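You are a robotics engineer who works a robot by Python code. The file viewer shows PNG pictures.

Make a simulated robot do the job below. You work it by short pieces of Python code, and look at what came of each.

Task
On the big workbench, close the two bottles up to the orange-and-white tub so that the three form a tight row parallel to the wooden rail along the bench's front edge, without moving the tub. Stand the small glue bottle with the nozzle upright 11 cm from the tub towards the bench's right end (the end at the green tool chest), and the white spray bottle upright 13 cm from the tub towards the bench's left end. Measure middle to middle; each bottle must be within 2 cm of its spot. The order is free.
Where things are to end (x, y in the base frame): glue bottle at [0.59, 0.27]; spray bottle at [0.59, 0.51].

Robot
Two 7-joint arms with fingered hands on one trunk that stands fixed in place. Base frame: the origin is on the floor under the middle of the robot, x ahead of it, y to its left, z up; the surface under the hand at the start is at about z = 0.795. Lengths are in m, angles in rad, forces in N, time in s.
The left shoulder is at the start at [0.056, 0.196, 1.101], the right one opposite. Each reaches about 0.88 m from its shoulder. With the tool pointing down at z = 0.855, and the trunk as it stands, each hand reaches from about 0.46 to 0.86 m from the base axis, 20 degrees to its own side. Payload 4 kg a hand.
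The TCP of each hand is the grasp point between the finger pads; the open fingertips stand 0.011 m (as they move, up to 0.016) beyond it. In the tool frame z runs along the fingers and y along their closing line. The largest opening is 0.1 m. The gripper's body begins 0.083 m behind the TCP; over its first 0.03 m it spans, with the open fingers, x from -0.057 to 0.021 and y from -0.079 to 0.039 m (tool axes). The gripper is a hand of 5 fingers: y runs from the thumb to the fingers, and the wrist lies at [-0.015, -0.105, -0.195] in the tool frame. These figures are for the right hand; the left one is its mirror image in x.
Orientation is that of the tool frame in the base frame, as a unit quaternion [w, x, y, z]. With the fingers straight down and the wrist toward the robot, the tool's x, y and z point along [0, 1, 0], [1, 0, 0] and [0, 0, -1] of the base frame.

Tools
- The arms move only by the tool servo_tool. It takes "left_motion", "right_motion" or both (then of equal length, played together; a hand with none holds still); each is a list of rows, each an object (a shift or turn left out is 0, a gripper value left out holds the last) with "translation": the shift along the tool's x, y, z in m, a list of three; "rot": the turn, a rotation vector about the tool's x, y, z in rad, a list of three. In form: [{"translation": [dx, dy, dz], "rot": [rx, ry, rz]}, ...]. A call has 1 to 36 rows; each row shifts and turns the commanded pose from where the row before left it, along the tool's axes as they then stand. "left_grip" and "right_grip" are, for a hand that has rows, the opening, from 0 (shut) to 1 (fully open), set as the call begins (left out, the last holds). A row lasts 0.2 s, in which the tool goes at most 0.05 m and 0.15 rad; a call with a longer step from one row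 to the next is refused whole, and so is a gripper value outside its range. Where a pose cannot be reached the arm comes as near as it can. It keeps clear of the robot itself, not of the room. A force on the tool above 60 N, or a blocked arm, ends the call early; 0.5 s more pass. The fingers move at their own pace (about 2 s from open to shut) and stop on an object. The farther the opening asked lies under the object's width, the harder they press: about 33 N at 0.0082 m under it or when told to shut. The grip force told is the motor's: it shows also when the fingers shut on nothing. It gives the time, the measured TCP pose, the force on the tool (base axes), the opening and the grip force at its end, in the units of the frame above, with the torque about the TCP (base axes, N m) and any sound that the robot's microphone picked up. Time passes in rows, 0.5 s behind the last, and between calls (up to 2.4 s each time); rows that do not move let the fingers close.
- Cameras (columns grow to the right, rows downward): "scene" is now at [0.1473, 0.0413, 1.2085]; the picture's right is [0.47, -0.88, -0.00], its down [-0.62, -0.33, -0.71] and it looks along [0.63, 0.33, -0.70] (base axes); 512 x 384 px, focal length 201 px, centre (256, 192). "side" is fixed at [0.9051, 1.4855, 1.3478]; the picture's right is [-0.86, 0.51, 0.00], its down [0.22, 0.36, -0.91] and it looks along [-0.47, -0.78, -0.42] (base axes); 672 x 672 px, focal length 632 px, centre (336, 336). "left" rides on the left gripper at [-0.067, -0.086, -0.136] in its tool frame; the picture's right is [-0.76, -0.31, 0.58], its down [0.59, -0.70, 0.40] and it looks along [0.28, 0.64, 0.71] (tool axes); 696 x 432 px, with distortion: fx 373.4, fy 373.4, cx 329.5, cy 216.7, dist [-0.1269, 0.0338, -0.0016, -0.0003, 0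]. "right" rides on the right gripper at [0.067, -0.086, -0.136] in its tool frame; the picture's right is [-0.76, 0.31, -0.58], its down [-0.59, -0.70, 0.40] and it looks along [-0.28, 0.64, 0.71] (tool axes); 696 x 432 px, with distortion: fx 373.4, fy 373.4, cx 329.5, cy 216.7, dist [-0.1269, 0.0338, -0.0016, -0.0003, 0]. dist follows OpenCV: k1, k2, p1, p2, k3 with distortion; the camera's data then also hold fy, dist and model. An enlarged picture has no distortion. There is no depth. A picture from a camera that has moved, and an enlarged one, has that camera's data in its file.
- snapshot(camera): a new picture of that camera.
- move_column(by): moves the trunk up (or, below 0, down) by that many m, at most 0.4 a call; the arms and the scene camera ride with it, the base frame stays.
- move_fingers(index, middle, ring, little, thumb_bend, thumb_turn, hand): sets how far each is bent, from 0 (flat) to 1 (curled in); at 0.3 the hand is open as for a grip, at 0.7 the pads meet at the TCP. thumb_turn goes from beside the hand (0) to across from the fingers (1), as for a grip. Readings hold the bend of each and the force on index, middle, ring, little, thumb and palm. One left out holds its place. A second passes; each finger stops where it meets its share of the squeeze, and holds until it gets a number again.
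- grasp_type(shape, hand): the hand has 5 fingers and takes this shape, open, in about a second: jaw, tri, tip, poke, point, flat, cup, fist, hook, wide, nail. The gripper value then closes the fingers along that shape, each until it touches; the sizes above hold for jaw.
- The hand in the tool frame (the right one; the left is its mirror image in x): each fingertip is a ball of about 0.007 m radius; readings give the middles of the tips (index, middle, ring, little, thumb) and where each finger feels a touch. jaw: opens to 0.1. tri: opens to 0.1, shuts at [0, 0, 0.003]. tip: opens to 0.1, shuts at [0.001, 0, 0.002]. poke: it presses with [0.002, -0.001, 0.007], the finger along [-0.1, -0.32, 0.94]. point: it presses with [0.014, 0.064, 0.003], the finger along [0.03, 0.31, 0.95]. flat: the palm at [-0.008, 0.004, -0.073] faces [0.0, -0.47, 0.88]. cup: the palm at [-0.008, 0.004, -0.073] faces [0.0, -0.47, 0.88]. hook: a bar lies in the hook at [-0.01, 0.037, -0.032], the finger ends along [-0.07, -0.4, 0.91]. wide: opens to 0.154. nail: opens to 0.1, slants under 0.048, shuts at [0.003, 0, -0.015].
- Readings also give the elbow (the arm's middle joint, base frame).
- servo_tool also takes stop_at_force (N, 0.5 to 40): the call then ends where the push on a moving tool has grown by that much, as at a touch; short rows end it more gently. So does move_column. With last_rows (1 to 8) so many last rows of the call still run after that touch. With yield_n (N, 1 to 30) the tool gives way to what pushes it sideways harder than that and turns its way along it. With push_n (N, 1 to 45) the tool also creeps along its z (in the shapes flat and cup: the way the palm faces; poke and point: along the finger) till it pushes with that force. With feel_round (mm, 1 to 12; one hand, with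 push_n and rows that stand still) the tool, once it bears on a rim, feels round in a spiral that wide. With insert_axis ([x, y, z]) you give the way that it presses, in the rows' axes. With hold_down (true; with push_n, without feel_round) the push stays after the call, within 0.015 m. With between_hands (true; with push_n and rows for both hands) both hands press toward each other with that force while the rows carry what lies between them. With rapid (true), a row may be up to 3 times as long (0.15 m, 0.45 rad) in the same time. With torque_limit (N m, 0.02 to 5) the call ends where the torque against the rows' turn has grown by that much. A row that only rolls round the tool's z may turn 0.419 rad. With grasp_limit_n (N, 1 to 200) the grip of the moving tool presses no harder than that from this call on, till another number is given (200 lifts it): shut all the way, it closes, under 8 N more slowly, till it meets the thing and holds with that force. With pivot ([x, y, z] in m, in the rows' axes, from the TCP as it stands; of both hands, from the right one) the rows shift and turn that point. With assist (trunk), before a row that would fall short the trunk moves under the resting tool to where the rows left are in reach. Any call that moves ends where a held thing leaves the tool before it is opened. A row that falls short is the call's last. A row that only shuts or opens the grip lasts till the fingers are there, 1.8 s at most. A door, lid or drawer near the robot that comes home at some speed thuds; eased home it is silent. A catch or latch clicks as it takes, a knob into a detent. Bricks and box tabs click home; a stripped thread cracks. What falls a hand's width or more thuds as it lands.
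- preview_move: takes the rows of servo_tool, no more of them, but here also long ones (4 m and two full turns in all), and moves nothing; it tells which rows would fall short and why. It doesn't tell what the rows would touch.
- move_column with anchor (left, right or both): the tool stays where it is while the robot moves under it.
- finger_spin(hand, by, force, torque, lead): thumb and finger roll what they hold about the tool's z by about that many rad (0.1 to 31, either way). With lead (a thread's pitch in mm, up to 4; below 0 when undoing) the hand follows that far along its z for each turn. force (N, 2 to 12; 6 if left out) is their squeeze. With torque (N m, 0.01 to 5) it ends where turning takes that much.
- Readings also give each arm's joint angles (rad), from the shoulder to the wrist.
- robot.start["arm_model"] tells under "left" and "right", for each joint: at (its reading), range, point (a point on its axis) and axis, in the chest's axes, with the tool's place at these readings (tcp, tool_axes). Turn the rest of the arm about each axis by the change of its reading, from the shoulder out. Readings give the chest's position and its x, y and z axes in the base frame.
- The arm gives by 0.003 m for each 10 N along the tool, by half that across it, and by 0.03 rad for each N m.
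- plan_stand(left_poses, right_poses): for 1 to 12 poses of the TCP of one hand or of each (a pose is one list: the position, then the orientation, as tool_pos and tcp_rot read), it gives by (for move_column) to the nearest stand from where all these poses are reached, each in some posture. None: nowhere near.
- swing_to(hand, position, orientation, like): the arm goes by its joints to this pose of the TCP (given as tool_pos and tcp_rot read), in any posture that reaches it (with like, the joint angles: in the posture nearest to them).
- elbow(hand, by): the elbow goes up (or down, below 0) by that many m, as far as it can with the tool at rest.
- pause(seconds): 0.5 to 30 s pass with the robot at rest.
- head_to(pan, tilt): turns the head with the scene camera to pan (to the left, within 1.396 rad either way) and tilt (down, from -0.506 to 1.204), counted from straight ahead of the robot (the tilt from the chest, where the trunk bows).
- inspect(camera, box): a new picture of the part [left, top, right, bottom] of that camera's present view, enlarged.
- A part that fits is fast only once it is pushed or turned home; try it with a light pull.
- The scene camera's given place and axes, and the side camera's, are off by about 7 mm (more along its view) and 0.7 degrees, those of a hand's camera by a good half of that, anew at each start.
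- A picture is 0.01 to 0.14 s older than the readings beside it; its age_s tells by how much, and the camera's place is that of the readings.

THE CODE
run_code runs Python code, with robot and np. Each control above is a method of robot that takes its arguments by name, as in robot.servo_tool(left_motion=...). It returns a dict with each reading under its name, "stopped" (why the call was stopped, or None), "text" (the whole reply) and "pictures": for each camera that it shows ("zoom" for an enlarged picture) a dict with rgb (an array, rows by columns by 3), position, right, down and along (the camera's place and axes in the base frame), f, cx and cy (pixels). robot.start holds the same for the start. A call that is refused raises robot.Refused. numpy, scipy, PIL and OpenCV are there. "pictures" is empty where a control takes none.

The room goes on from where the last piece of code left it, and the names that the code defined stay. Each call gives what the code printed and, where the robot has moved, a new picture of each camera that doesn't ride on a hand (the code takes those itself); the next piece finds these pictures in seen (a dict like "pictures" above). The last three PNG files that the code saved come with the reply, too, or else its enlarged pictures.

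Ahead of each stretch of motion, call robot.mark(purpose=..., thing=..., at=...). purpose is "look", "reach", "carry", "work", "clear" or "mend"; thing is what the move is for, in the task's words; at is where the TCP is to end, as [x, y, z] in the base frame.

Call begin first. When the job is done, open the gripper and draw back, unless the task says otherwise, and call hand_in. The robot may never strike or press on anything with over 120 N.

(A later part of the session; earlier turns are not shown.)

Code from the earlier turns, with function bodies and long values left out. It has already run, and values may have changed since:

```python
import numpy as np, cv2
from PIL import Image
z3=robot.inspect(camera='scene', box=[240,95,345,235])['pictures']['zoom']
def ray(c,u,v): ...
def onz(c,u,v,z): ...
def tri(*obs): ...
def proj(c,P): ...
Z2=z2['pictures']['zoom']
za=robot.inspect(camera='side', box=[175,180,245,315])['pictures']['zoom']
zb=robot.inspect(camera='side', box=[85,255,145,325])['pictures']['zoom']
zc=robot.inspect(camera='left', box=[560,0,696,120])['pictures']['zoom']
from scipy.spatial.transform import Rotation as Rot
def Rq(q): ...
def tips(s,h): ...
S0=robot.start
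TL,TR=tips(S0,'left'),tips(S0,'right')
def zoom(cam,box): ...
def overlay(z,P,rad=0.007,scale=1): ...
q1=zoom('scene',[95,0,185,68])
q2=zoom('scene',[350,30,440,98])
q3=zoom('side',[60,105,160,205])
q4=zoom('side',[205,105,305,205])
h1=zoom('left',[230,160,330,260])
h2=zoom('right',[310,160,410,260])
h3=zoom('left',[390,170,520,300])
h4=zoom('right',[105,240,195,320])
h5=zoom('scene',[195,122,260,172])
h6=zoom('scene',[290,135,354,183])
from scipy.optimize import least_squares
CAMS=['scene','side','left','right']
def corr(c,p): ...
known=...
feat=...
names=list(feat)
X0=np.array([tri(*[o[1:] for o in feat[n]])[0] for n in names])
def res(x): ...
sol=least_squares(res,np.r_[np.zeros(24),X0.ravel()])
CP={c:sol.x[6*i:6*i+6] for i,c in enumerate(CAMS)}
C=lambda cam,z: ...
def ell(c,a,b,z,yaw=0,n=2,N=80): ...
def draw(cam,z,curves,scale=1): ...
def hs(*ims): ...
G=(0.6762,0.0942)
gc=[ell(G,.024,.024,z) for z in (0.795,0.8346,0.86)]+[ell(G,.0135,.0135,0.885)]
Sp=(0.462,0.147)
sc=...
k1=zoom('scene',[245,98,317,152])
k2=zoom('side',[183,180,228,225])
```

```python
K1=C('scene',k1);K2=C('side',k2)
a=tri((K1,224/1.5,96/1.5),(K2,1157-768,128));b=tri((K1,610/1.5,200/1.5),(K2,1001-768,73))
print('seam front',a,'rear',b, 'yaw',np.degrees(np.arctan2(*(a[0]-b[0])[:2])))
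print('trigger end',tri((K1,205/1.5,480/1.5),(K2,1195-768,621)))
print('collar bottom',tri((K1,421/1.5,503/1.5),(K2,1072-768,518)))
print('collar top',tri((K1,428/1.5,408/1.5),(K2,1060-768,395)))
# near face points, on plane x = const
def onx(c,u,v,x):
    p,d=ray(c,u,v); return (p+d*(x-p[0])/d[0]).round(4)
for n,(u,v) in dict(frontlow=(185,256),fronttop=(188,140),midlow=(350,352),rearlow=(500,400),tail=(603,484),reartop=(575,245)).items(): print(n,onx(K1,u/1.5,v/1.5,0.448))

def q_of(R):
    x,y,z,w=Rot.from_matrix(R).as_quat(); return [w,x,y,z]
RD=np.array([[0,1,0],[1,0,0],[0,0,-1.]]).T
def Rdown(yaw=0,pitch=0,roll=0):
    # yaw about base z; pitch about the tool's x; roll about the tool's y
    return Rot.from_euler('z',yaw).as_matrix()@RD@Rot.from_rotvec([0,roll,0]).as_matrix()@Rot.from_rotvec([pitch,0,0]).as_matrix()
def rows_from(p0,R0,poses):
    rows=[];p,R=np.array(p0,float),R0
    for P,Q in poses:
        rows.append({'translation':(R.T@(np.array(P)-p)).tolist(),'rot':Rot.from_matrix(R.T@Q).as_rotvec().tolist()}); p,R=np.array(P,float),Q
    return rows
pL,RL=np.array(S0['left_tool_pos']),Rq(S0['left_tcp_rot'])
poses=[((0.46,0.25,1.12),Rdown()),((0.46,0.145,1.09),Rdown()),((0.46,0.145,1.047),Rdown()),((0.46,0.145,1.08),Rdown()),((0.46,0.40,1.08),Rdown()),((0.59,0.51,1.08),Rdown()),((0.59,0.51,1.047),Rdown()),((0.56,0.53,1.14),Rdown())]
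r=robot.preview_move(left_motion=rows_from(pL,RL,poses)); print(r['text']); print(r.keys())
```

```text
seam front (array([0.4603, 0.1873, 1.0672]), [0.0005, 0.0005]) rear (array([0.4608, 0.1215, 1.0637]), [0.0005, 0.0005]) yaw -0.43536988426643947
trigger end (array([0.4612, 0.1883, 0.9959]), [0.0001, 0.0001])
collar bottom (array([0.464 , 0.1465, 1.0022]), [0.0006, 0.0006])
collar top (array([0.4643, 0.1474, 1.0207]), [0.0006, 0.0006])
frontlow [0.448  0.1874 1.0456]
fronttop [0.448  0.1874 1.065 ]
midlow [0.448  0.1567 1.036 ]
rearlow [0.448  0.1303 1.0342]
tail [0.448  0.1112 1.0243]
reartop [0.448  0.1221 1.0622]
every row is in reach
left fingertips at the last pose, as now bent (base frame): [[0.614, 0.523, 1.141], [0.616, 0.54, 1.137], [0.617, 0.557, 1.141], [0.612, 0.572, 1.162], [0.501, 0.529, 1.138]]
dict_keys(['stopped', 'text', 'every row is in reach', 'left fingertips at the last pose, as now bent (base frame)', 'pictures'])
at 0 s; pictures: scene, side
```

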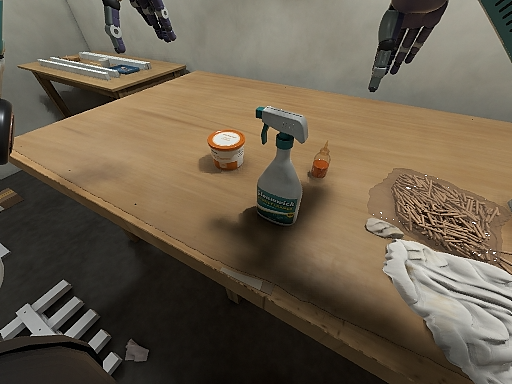

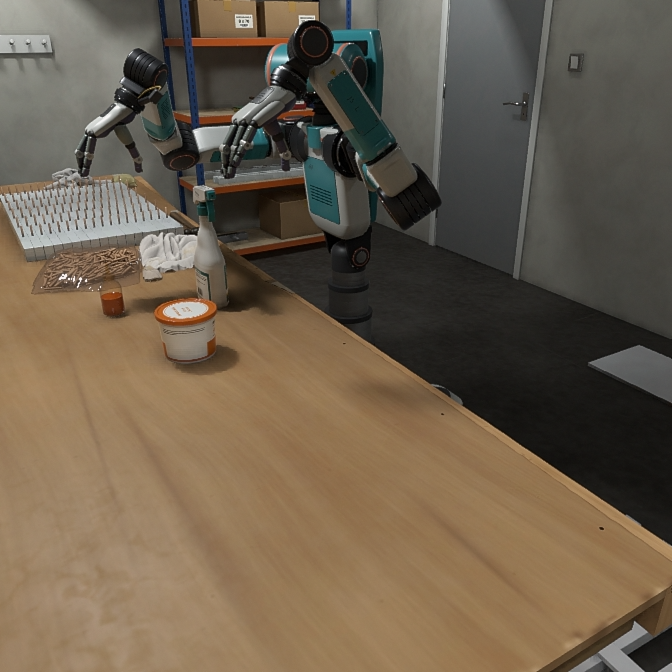

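```python
from scipy.interpolate import make_interp_spline, BSpline
from scipy.spatial.transform import Slerp
def bez(ctrl,n,R0,R1,rot_end=1.0,ease=True):
    ctrl=np.array(ctrl,float); k=min(3,len(ctrl)-1)
    kn=np.r_[[0]*k,np.linspace(0,1,len(ctrl)-k+1),[1]*k]
    D=BSpline(kn,ctrl,k)(np.linspace(0,1,600)); s=np.r_[0,np.cumsum(np.linalg.norm(np.diff(D,axis=0),axis=1))]
    t=np.linspace(0,1,n+1)[1:]; u=(1-np.cos(np.pi*t))/2 if ease else t
    P=np.c_[[np.interp(u*s[-1],s,D[:,i]) for i in range(3)]].T
    sl_=Slerp([0,1],Rot.from_matrix([R0,R1]))
    return [(p,sl_(min(1,ui/rot_end)).as_matrix()) for p,ui in zip(P,u)]
def chk(rows): return round(max(np.linalg.norm(r['translation']) for r in rows),4),round(max(np.linalg.norm(r['rot']) for r in rows),3)
def show(r,h):
    for k in ('tool_pos','tcp_rot','wrist_force','wrist_torque','grip_width','grasp_force','finger forces','fingertips','joint angles','elbow'): print(h,k,r.get(h+'_'+k))
    print('stopped',r['stopped'],'clock',r.get('clock'),'chest',r.get('chest position'),[ (k,v) for k,v in r.items() if 'sound' in k or 'heard' in k])
gS=np.array([0.4615,0.141,1.050])
poses=bez([pL,(0.458,0.28,1.135),(0.4615,0.141,1.125),gS],13,RL,Rdown())
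rows=rows_from(pL,RL,poses); print(chk(rows)); print(np.array([p for p,_ in poses]).round(3))
print(robot.preview_move(left_motion=rows)['text'])
robot.mark(purpose='reach',thing='white spray bottle',at=gS.tolist())
r=robot.servo_tool(left_motion=rows,left_grip=0.75); print(r['text'])
cmdL=(gS,Rdown())
sl2=robot.snapshot(camera='left')['pictures']['left']
sc=[ell((0.461,0.147),.0125,.041,z,n=12) for z in (1.036,1.064)]
k3=zoom('side',[150,120,270,240]); k4=zoom('scene',[210,50,370,170])
Image.fromarray(draw('left',sl2,sc,1.5)).save('a.png')
Image.fromarray(hs(k3['rgb'],cv2.resize(k4['rgb'],None,fx=1.75,fy=1.75))).save('b.png')
```

```text
(np.float64(0.0391), np.float64(0.0))
[[0.455 0.425 1.143]
 [0.455 0.411 1.142]
 [0.456 0.389 1.141]
 [0.456 0.359 1.139]
 [0.457 0.325 1.136]
 [0.458 0.287 1.132]
 [0.459 0.248 1.126]
 [0.46  0.212 1.117]
 [0.461 0.179 1.104]
 [0.461 0.156 1.087]
 [0.461 0.144 1.068]
 [0.461 0.141 1.055]
 [0.462 0.141 1.05 ]]
every row is in reach
left fingertips at the last pose, as now bent (base frame): [[0.516, 0.135, 1.051], [0.518, 0.152, 1.047], [0.519, 0.169, 1.051], [0.514, 0.184, 1.072], [0.403, 0.141, 1.048]]
clock: 3.1
left_tool_pos: [0.4618, 0.1404, 1.0495]
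left_tcp_rot: [0.0, 0.707, 0.707, 0.0]
left_wrist_force: [0.2, 0.4, -0.9]
left_wrist_torque: [0.0, 0.01, -0.03]
left_grip_width: 0.0752
left_grasp_force: 0.0
left_shape: jaw
left_bend: [0.4, 0.4, 0.4, 0.4, 0.4, 0.99]
left_finger forces: [0.0, 0.0, 0.0, 0.1, 0.1, 0.1]
left_fingertips: [[-0.0067, 0.0441, 0.0029], [0.0118, 0.0452, 0.0032], [0.028, 0.0455, 0.0018], [0.0426, 0.0446, -0.0162], [0.0002, -0.045, 0.0033]]
left_joint angles: [1.78, 0.895, -1.162, 2.271, 1.283, -1.752, 1.278]
left_elbow: [0.2909, 0.4451, 1.1338]
right_tool_pos: [0.6235, 0.0348, 1.0965]
right_tcp_rot: [-0.002, 0.707, 0.707, -0.001]
right_wrist_force: [0.4, -0.7, 0.2]
right_wrist_torque: [0.0, -0.01, -0.01]
right_grip_width: 0.0999
right_grasp_force: 0.2
right_shape: jaw
right_bend: [0.3, 0.3, 0.3, 0.3, 0.3, 0.98]
right_finger forces: [0.0, 0.0, 0.0, 0.1, 0.0, 0.0]
right_fingertips: [[0.0056, 0.0555, -0.0004], [-0.0111, 0.0568, 0.0038], [-0.0283, 0.0568, 0.0], [-0.0428, 0.0529, -0.0206], [-0.0006, -0.0581, 0.0037]]
right_joint angles: [1.628, 0.093, -0.864, 1.4, 0.71, -1.908, 0.885]
right_elbow: [0.4017, -0.2059, 1.0986]
left joints allow a turn about the tool's z of: [2.793, -1.396]
trunk travel left (down, up): [-0.3, 0.447]
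chest position: [0.0371, 0.0, 1.1035]
chest axes: [[0.9926, -0.0003, -0.1214], [0.0003, 1.0, -0.0001], [0.1214, 0.0, 0.9926]]
head pan, tilt: [0.49, 0.778]
at 3 s; pictures: scene, side, a.png, b.png
```

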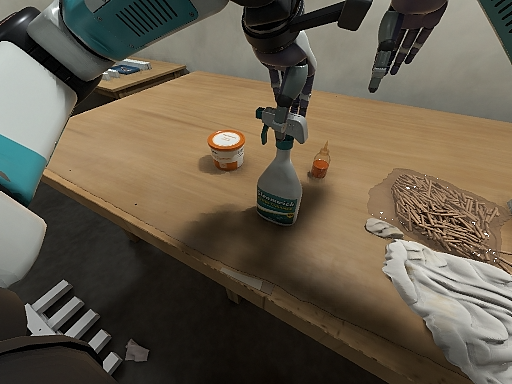

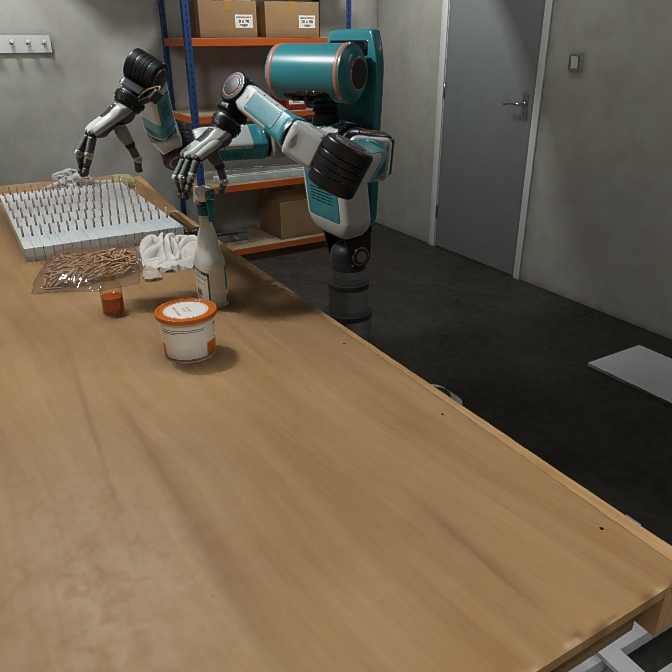

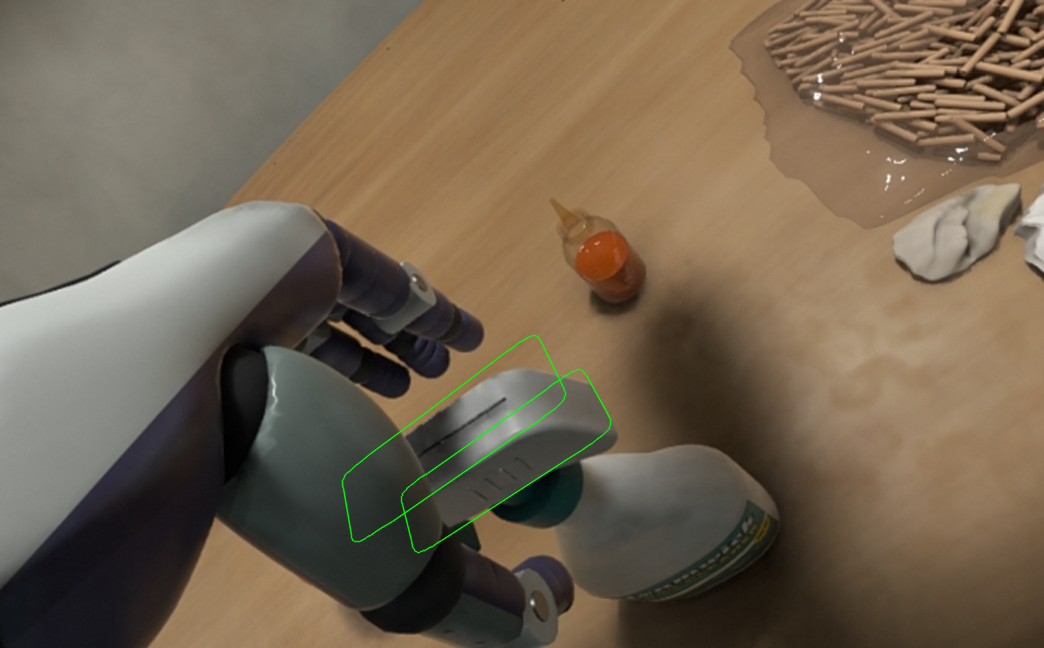

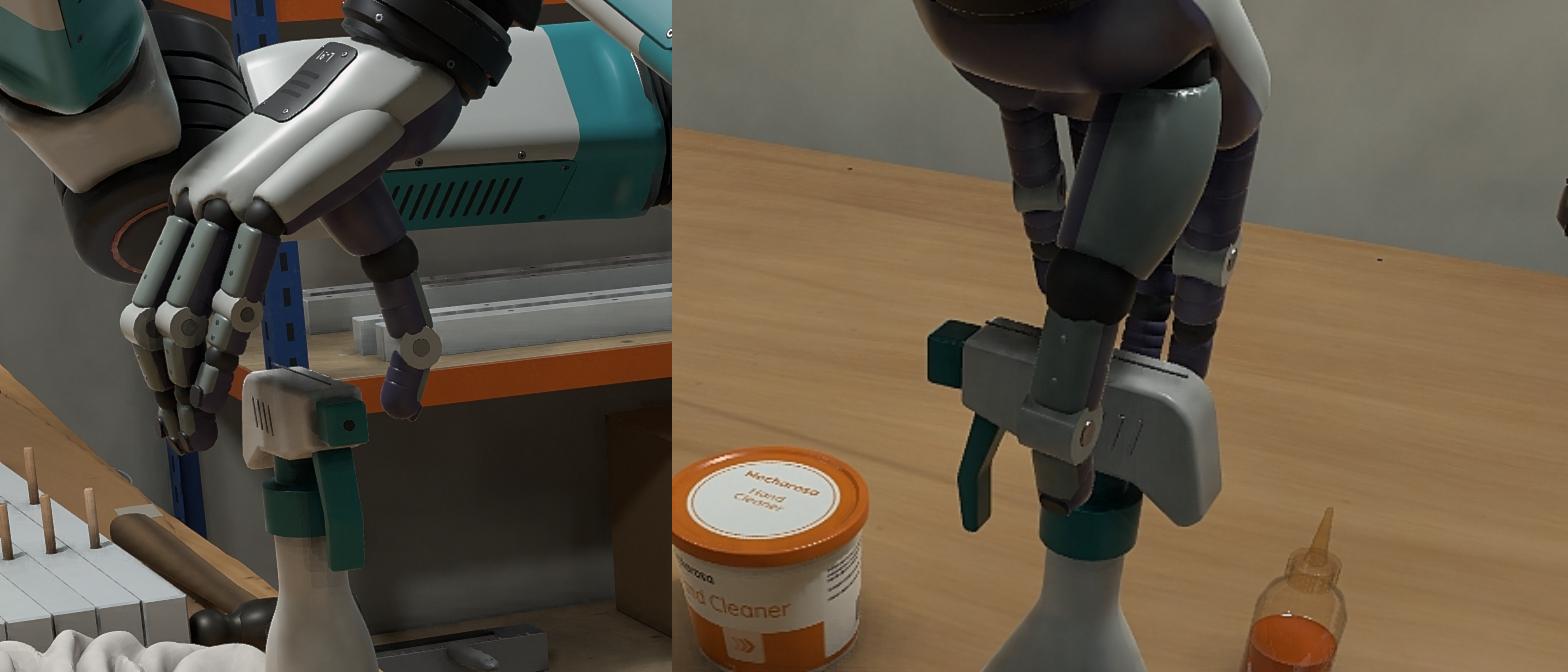

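```python
r=robot.servo_tool(left_motion=[{'translation':[0,0,0]}],left_grip=0.0); print(r['text'])
sl2=robot.snapshot(camera='left')['pictures']['left']
k3=zoom('side',[140,160,290,310]); k4=zoom('scene',[190,80,390,230])
body=[ell(Sp,.031,.051,z,n=2.6) for z in (0.795,)]
Image.fromarray(draw('left',sl2,sc,1.5)).save('a.png')
Image.fromarray(hs(draw('side',k3,body),draw('scene',k4,body,1.75))).save('b.png')
```

```text
clock: 6.8
left_tool_pos: [0.4613, 0.1415, 1.0494]
left_tcp_rot: [0.0, 0.708, 0.706, -0.001]
left_wrist_force: [0.5, -0.7, 0.2]
left_mean force: [-0.02, 0.28, -0.02]
left_wrist_torque: [-0.05, 0.05, -0.05]
left_grip_width: 0.0134
left_grasp_force: 32.5
left_shape: jaw
left_bend: [0.64, 0.66, 0.66, 0.68, 0.6, 1.0]
left_finger forces: [19.8, 7.0, 5.2, 0.5, 31.9, 0.0]
left_fingertips: [[-0.0066, 0.0142, 0.0043], [0.0113, 0.0128, 0.0029], [0.0281, 0.0104, 0.0012], [0.0419, 0.0113, -0.011], [-0.0023, -0.0192, 0.0019]]
left_touch: [[-0.0068, 0.0106, 0.0037], [0.0105, 0.0087, 0.0024], [0.0269, 0.0075, 0.0013], [0.042, 0.0044, -0.0113], [-0.0014, -0.0143, 0.0025]]
left_joint angles: [1.78, 0.897, -1.161, 2.272, 1.286, -1.752, 1.276]
left_elbow: [0.2904, 0.4477, 1.1358]
right_tool_pos: [0.6236, 0.0354, 1.0963]
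right_tcp_rot: [-0.002, 0.707, 0.707, -0.001]
right_wrist_force: [0.4, 0.0, -0.7]
right_mean force: [-0.05, -0.01, -0.08]
right_wrist_torque: [-0.03, -0.03, 0.01]
right_grip_width: 0.0999
right_grasp_force: 0.1
right_shape: jaw
right_bend: [0.3, 0.3, 0.3, 0.3, 0.3, 0.98]
right_finger forces: [0.0, 0.0, 0.0, 0.0, 0.1, 0.0]
right_fingertips: [[0.0056, 0.0555, -0.0004], [-0.0111, 0.0568, 0.0038], [-0.0283, 0.0568, 0.0], [-0.0428, 0.0529, -0.0206], [-0.0006, -0.0581, 0.0037]]
right_joint angles: [1.628, 0.091, -0.864, 1.401, 0.71, -1.909, 0.887]
right_elbow: [0.3998, -0.2032, 1.0988]
left joints allow a turn about the tool's z of: [2.793, -1.571]
trunk travel left (down, up): [-0.3, 0.447]
chest position: [0.0376, 0.0001, 1.1035]
chest axes: [[0.9926, 0.0002, -0.1216], [-0.0002, 1.0, -0.0002], [0.1216, 0.0003, 0.9926]]
head pan, tilt: [0.49, 0.778]
at 7 s; pictures: scene, side, a.png, b.png
```

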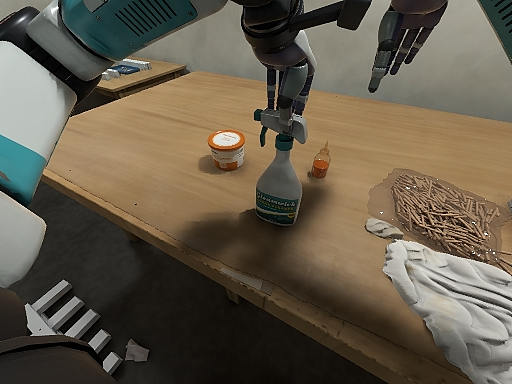

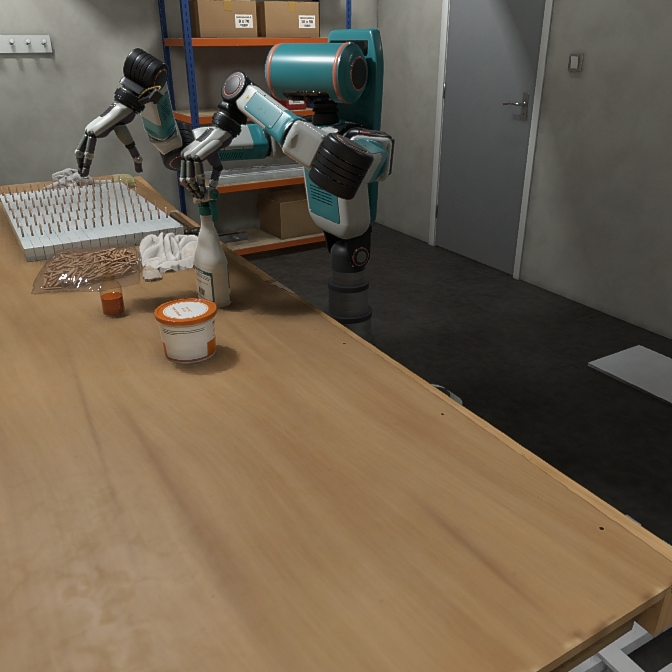

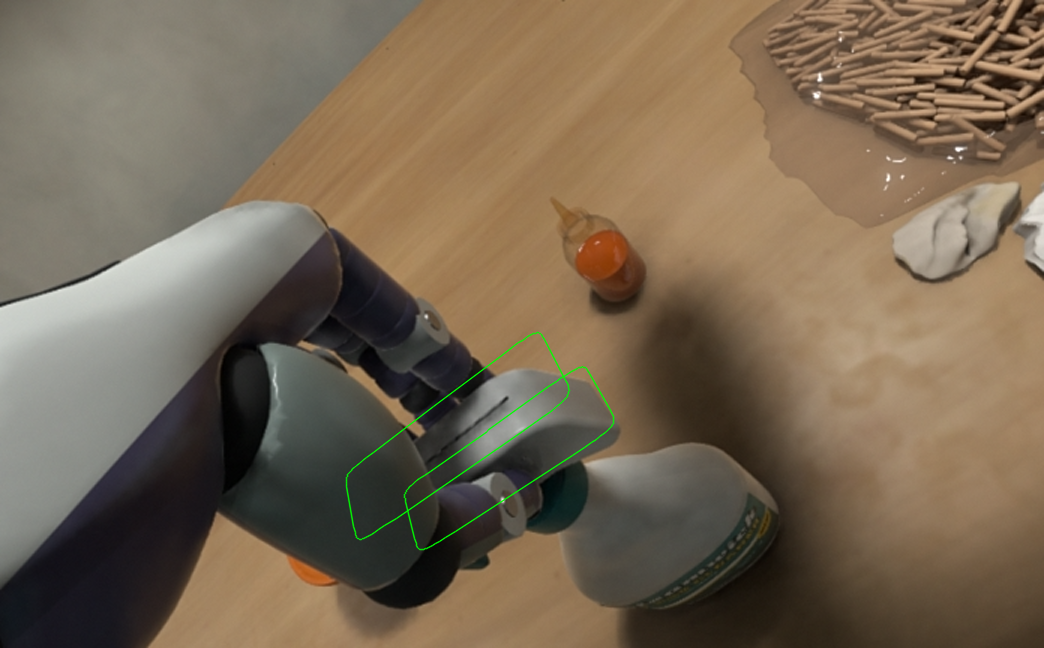

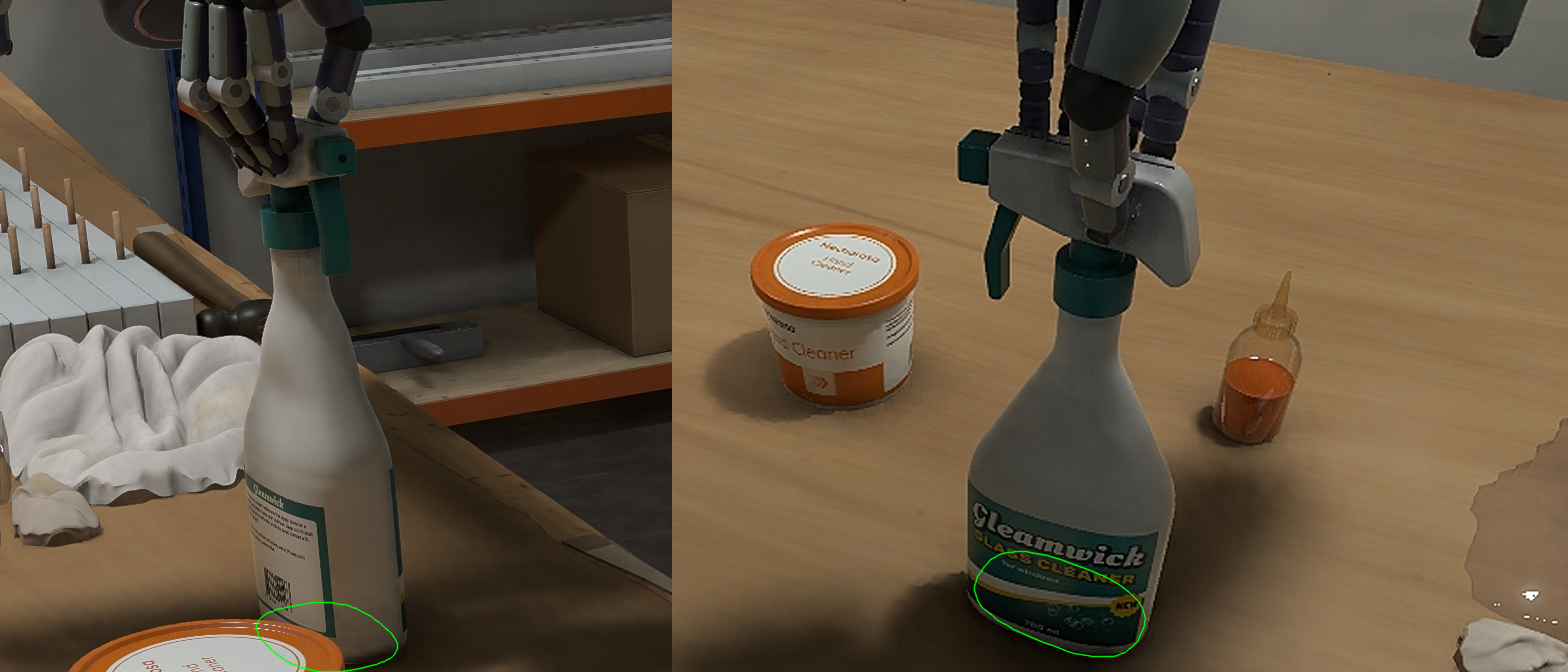

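```python
pS=np.array([0.595,0.505,1.050])
robot.mark(purpose='carry',thing='white spray bottle',at=pS.tolist())
up=gS+[0,0,0.035]
poses=bez([gS,up],5,Rdown(),Rdown())
r=robot.servo_tool(left_motion=rows_from(*cmdL,poses)); cmdL=(up,Rdown()); show(r,'left')
k3=zoom('side',[140,150,300,310]); k4=zoom('scene',[190,70,390,220])
Sp2=(0.4585,0.1465)
body=[ell(Sp2,.031,.051,z+0.034,yaw=0.12,n=2.6) for z in (0.795,0.90)]+[ell(Sp2,.017,.017,z+0.034) for z in (1.002,1.02)]
Image.fromarray(hs(draw('side',k3,body),draw('scene',k4,body,1.75))).save('b.png')
```

```text
left tool_pos [0.4619, 0.1401, 1.0857]
left tcp_rot [0.0, 0.707, 0.707, -0.001]
left wrist_force [-0.2, -0.4, -7.3]
left wrist_torque [-0.06, 0.03, 0.01]
left grip_width 0.0129
left grasp_force 33.0
left finger forces [19.0, 6.5, 5.4, 0.3, 31.3, 0.1]
left fingertips [[-0.0066, 0.0142, 0.0043], [0.0113, 0.0128, 0.0029], [0.0281, 0.0104, 0.0012], [0.0419, 0.0113, -0.011], [-0.0009, -0.0189, 0.0023]]
left joint angles [1.859, 0.869, -1.136, 2.213, 1.36, -1.792, 1.253]
left elbow [0.2937, 0.4381, 1.1592]
stopped None clock 8.3 chest [0.0374, 0.0006, 1.1051] []
at 8 s; pictures: scene, side, b.png
```

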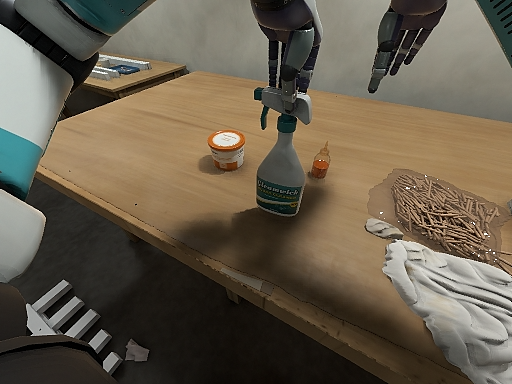

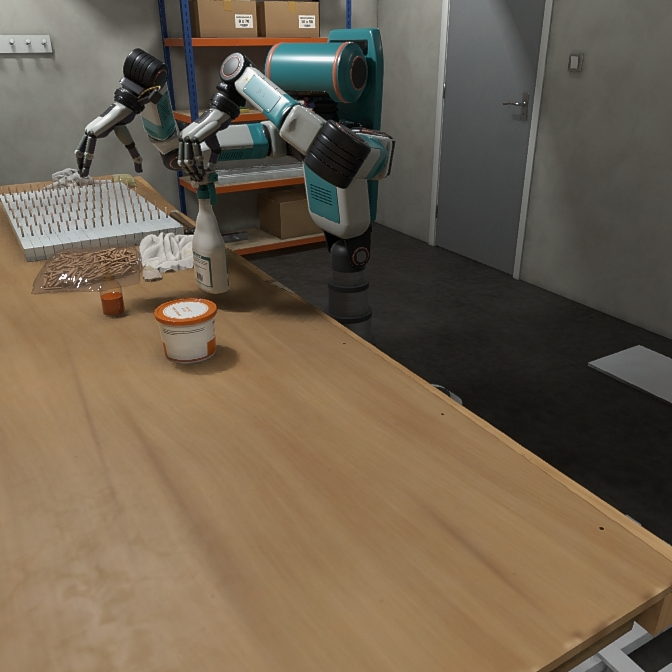

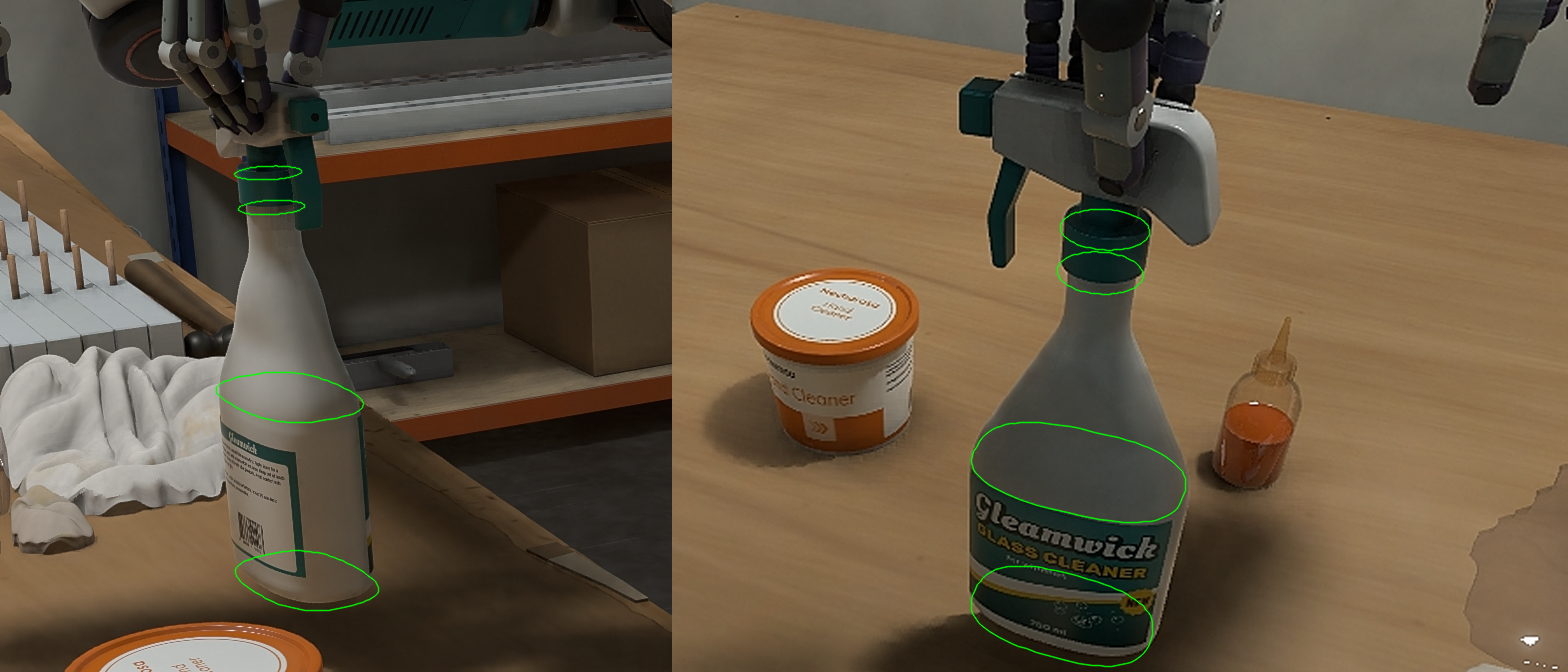

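```python
TUB=np.array([0.593,0.380])
pS=np.array([0.594,0.505,1.050])
hov=pS+[0,0,0.012]
poses=bez([up,(0.455,0.30,1.092),(0.445,0.50,1.092),(0.54,0.535,1.088),(0.594,0.512,1.080),hov],24,Rdown(),Rdown())
rows=rows_from(*cmdL,poses); print(chk(rows))
cl=[np.linalg.norm(ell(p[:2]+[-0.002,0.005],.031,.051,0,yaw=0.12,n=2.6)[:,:2]-TUB,axis=1).min()-0.057 for p,_ in poses]
print(np.c_[np.array([p for p,_ in poses]),cl].round(3))
pv=robot.preview_move(left_motion=rows); print(pv['text'])
if min(cl)>0.018 and 'every row is in reach' in pv['text']:
    r=robot.servo_tool(left_motion=rows); cmdL=(hov,Rdown()); show(r,'left')
    k3=zoom('side',[110,190,350,430]); k4=zoom('scene',[130,50,310,185])
    Sp2=(0.592,0.510)
    body=[ell(Sp2,.031,.051,z+0.012,yaw=0.12,n=2.6) for z in (0.795,0.90)]+[ell(Sp2,.017,.017,z+0.012) for z in (1.002,1.02)]+[ell(TUB,.057,.057,0.886)]
    Image.fromarray(hs(draw('side',k3,body),draw('scene',k4,body,1.75))).save('b.png')
```

```text
(np.float64(0.0323), np.float64(0.0))
[[0.461 0.143 1.085 0.164]
 [0.461 0.149 1.085 0.158]
 [0.461 0.16  1.086 0.15 ]
 [0.46  0.174 1.086 0.139]
 [0.459 0.192 1.087 0.126]
 [0.459 0.213 1.088 0.111]
 [0.458 0.238 1.089 0.095]
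 [0.457 0.265 1.089 0.081]
 [0.456 0.294 1.09  0.068]
 [0.455 0.324 1.091 0.059]
 [0.455 0.356 1.091 0.053]
 [0.456 0.389 1.092 0.05 ]
 [0.458 0.421 1.092 0.051]
 [0.463 0.452 1.091 0.055]
 [0.472 0.481 1.091 0.061]
 [0.488 0.505 1.09  0.063]
 [0.511 0.519 1.089 0.06 ]
 [0.535 0.523 1.087 0.052]
 [0.556 0.522 1.085 0.044]
 [0.573 0.518 1.081 0.037]
 [0.586 0.513 1.076 0.03 ]
 [0.592 0.508 1.069 0.025]
 [0.594 0.506 1.064 0.023]
 [0.594 0.505 1.062 0.022]]
every row is in reach
left fingertips at the last pose, as now bent (base frame): [[0.607, 0.498, 1.059], [0.606, 0.515, 1.06], [0.604, 0.532, 1.062], [0.604, 0.546, 1.074], [0.574, 0.503, 1.06]]
left tool_pos [0.5935, 0.5046, 1.0631]
left tcp_rot [0.0, 0.708, 0.707, -0.001]
left wrist_force [0.2, -0.9, -7.4]
left wrist_torque [-0.08, -0.02, 0.04]
left grip_width 0.0123
left grasp_force 32.7
left finger forces [18.3, 6.2, 5.8, 1.8, 32.4, 0.0]
left fingertips [[-0.0057, 0.0129, 0.0031], [0.0113, 0.0128, 0.0029], [0.0285, 0.0121, 0.0005], [0.0419, 0.0113, -0.011], [0.0012, -0.0191, 0.003]]
left joint angles [1.719, 1.211, -1.103, 1.306, 1.403, -1.401, 0.058]
left elbow [0.2018, 0.5108, 1.1183]
stopped None clock 13.5 chest [0.0379, 0.001, 1.1017] []
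at 13 s; pictures: scene, side, b.png
```

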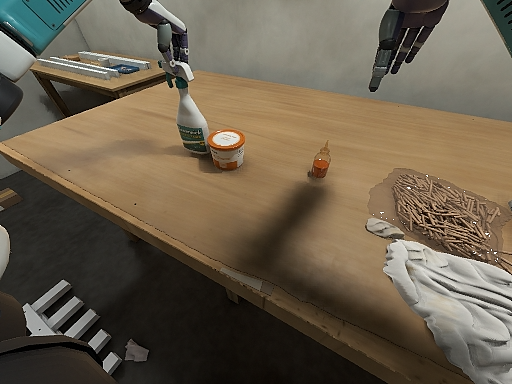

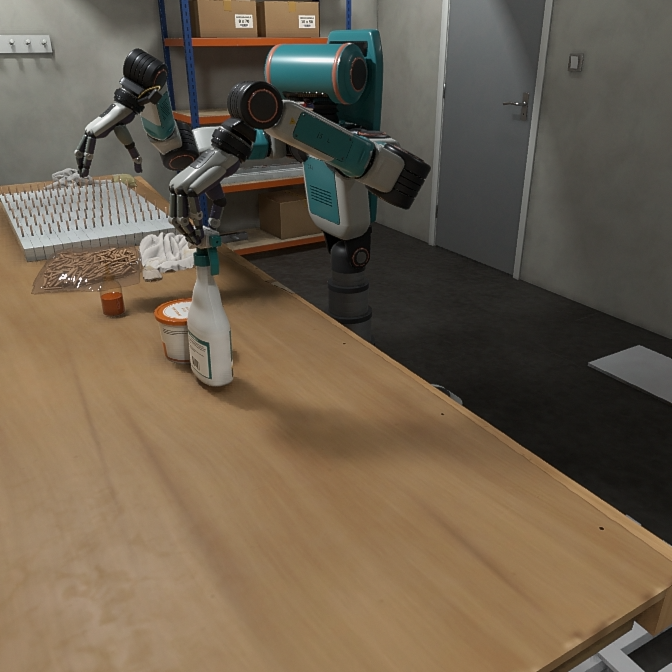

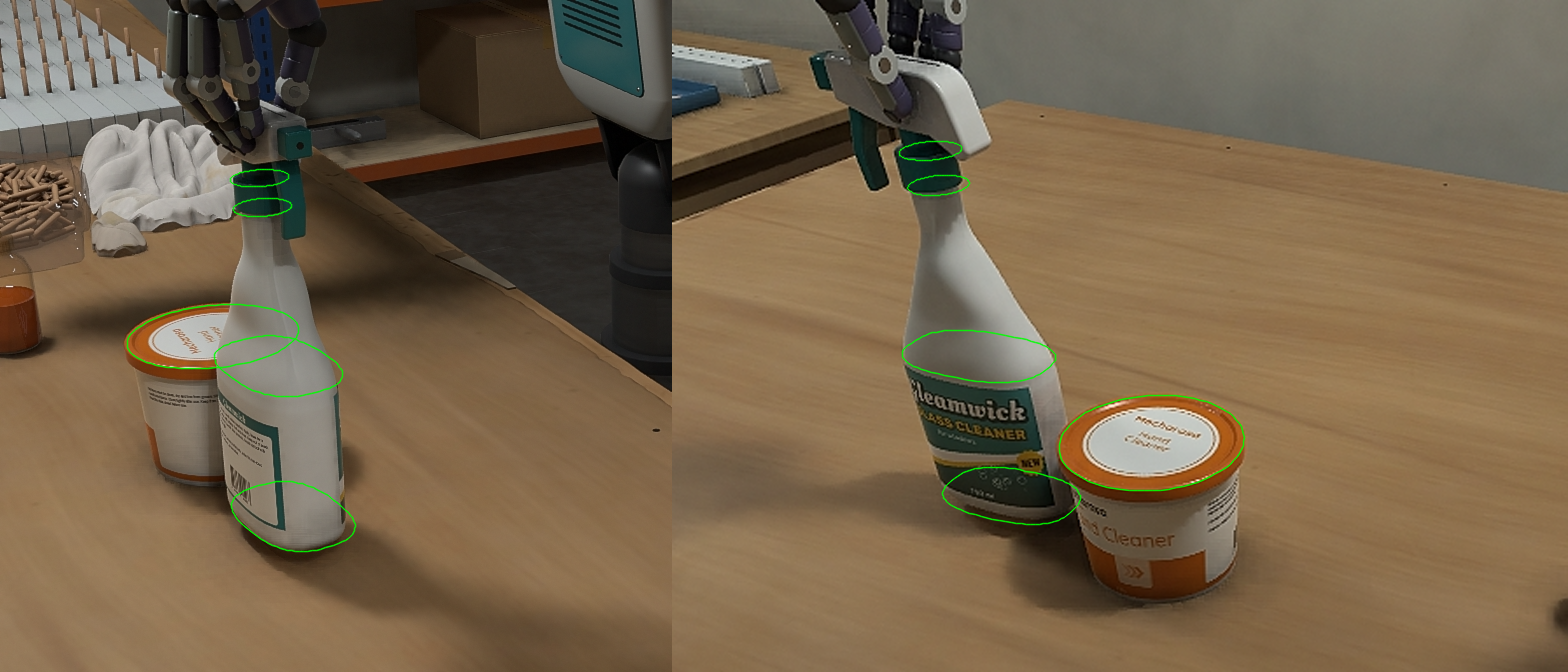

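```python
r=robot.servo_tool(left_motion=[{'translation':[0,0,0.004]},{'translation':[0,0,0.004]}]+[{'translation':[0,0,0.002]}]*5,stop_at_force=5); show(r,'left'); print(r['text'][:300])
k3=zoom('side',[110,190,350,430]); k4=zoom('scene',[130,50,310,185])
body=[ell(Sp2,.031,.051,z,yaw=0.05,n=2.6) for z in (0.795,0.90)]+[ell(Sp2,.017,.017,z) for z in (1.002,1.02)]+[ell(TUB,.057,.057,0.886)]
Image.fromarray(hs(draw('side',k3,body),draw('scene',k4,body,1.75))).save('b.png')
```

```text
left tool_pos [0.5923, 0.5053, 1.0506]
left tcp_rot [0.0, 0.707, 0.707, -0.001]
left wrist_force [0.3, -0.7, -4.7]
left wrist_torque [0.02, -0.07, 0.0]
left grip_width 0.0122
left grasp_force 32.8
left finger forces [18.2, 6.3, 6.6, 1.7, 32.6, 0.0]
left fingertips [[-0.0057, 0.0129, 0.0031], [0.0113, 0.0128, 0.0029], [0.0267, 0.0119, 0.0004], [0.0427, 0.0108, -0.0107], [0.0012, -0.0191, 0.003]]
left joint angles [1.688, 1.225, -1.101, 1.323, 1.405, -1.375, 0.065]
left elbow [0.1986, 0.5083, 1.1121]
stopped stopped in row 7 (left hand): the force on the tool changed by as much as was asked; the commanded pose now lies on the row's line, as far along as the tool got clock 15.3 chest [0.0374, 0.0009, 1.1017] []
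clock: 15.3
left_tool_pos: [0.5923, 0.5053, 1.0506]
left_tcp_rot: [0.0, 0.707, 0.707, -0.001]
left_wrist_force: [0.3, -0.7, -4.7]
left_wrist_torque: [0.02, -0.07, 0.0]
left_grip_width: 0.0122
left_grasp_force: 32.8
left_shape: jaw
left_bend: [0.65, 0.66, 0.67, 0.68, 0.6, 1.0]
left_finger forces: [18
at 15 s; pictures: scene, side, b.png
```

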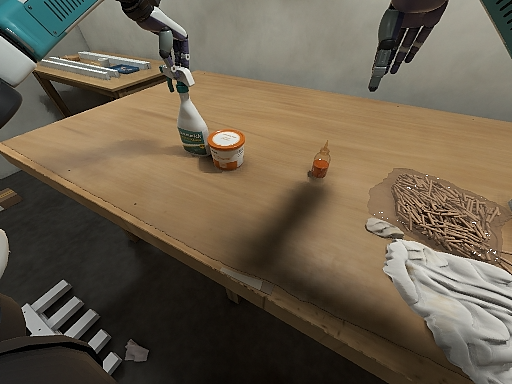

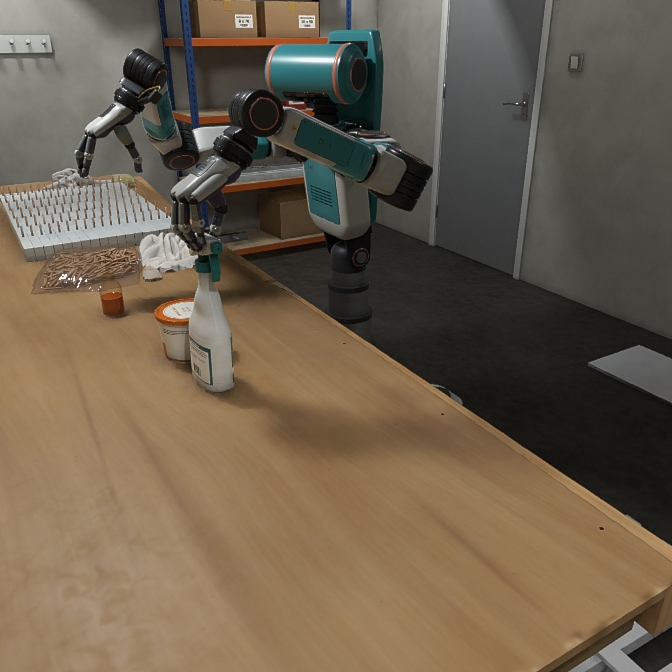

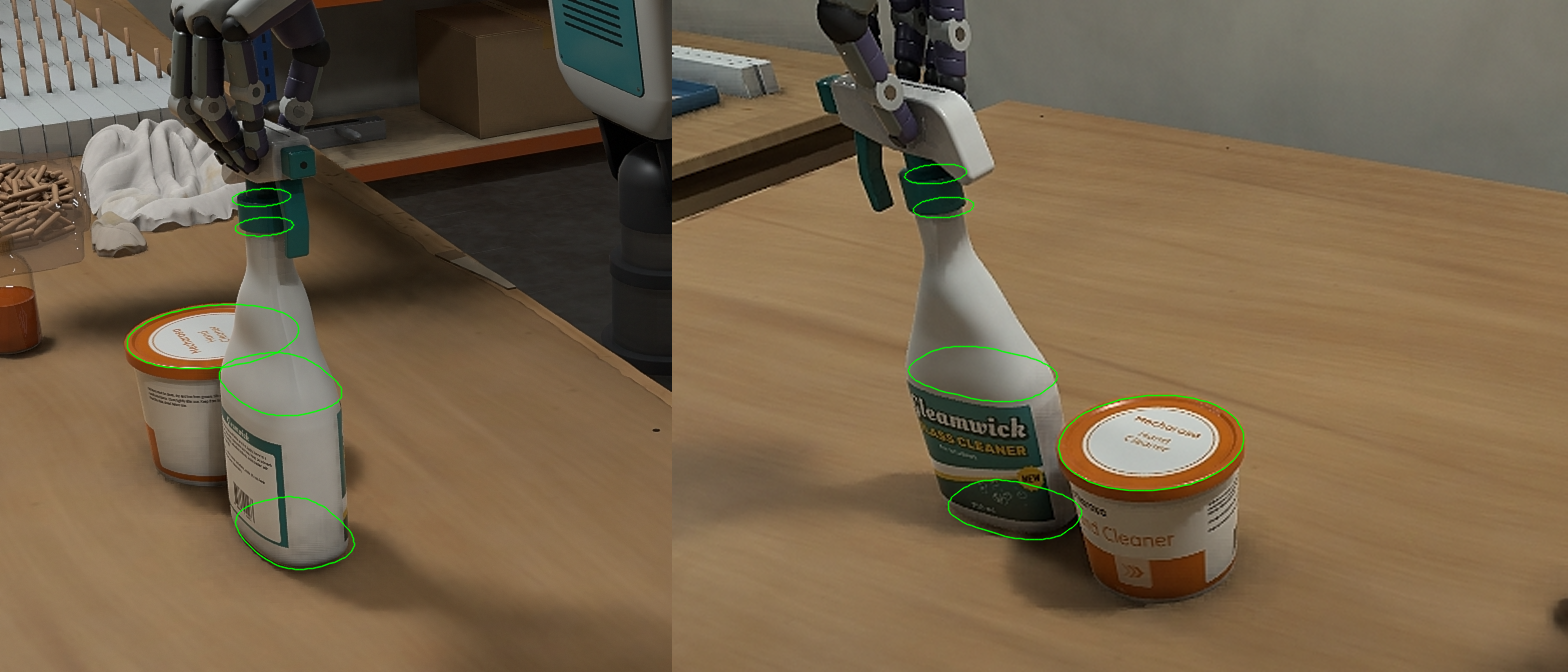

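```python
robot.mark(purpose='clear',thing='white spray bottle',at=[0.50,0.53,1.14])
r=robot.servo_tool(left_motion=[{'translation':[0,0,0.001]}]+[{'translation':[0,0,0]}]*4,left_grip=0.85); show(r,'left')
Snow=r
pR,RR=np.array(r['right_tool_pos']),Rq(r['right_tcp_rot'])
for yaw,roll in ((0,0),(0,0.3),(0.2,0.3)):
    Rg=Rdown(yaw,0,roll); print(yaw,roll,'tool z',Rg[:,2].round(2))
    poses=[((0.676,0.08,0.95),Rg),((0.676,0.096,0.851),Rg),((0.676,0.096,0.88),Rg),((0.59,0.272,0.88),Rg),((0.59,0.272,0.851),Rg),((0.58,0.22,0.97),Rg)]
    print(robot.preview_move(right_motion=rows_from(pR,RR,poses))['text'])
k3=zoom('side',[110,190,350,430]); k4=zoom('scene',[130,50,310,185])
Image.fromarray(hs(draw('side',k3,body),draw('scene',k4,body,1.75))).save('b.png')
```

```text
left tool_pos [0.5928, 0.5044, 1.0497]
left tcp_rot [0.0, 0.707, 0.707, 0.0]
left wrist_force [0.2, 0.6, -0.4]
left wrist_torque [0.0, -0.01, 0.01]
left grip_width 0.0604
left grasp_force 0.0
left finger forces [0.0, 0.1, 0.0, 0.0, 0.0, 0.0]
left fingertips [[-0.0065, 0.0368, 0.0029], [0.0114, 0.0381, 0.0031], [0.028, 0.0374, 0.0002], [0.0419, 0.0346, -0.0132], [0.0002, -0.0369, 0.0031]]
left joint angles [1.684, 1.225, -1.101, 1.325, 1.405, -1.372, 0.065]
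left elbow [0.1958, 0.5112, 1.1104]
stopped None clock 16.8 chest [0.0367, 0.0004, 1.1033] []
0 0 tool z [ 0.  0. -1.]
every row is in reach
right fingertips at the last pose, as now bent (base frame): [[0.635, 0.226, 0.972], [0.637, 0.209, 0.968], [0.637, 0.192, 0.972], [0.632, 0.177, 0.993], [0.522, 0.22, 0.968]]
0 0.3 tool z [ 0.    0.3  -0.96]
every row is in reach
right fingertips at the last pose, as now bent (base frame): [[0.635, 0.225, 0.973], [0.637, 0.21, 0.965], [0.637, 0.193, 0.963], [0.633, 0.172, 0.979], [0.522, 0.22, 0.968]]
0.2 0.3 tool z [-0.06  0.29 -0.96]
every row is in reach
right fingertips at the last pose, as now bent (base frame): [[0.632, 0.236, 0.973], [0.637, 0.222, 0.965], [0.641, 0.205, 0.964], [0.641, 0.184, 0.979], [0.523, 0.209, 0.968]]
at 17 s; pictures: scene, side, b.png
```

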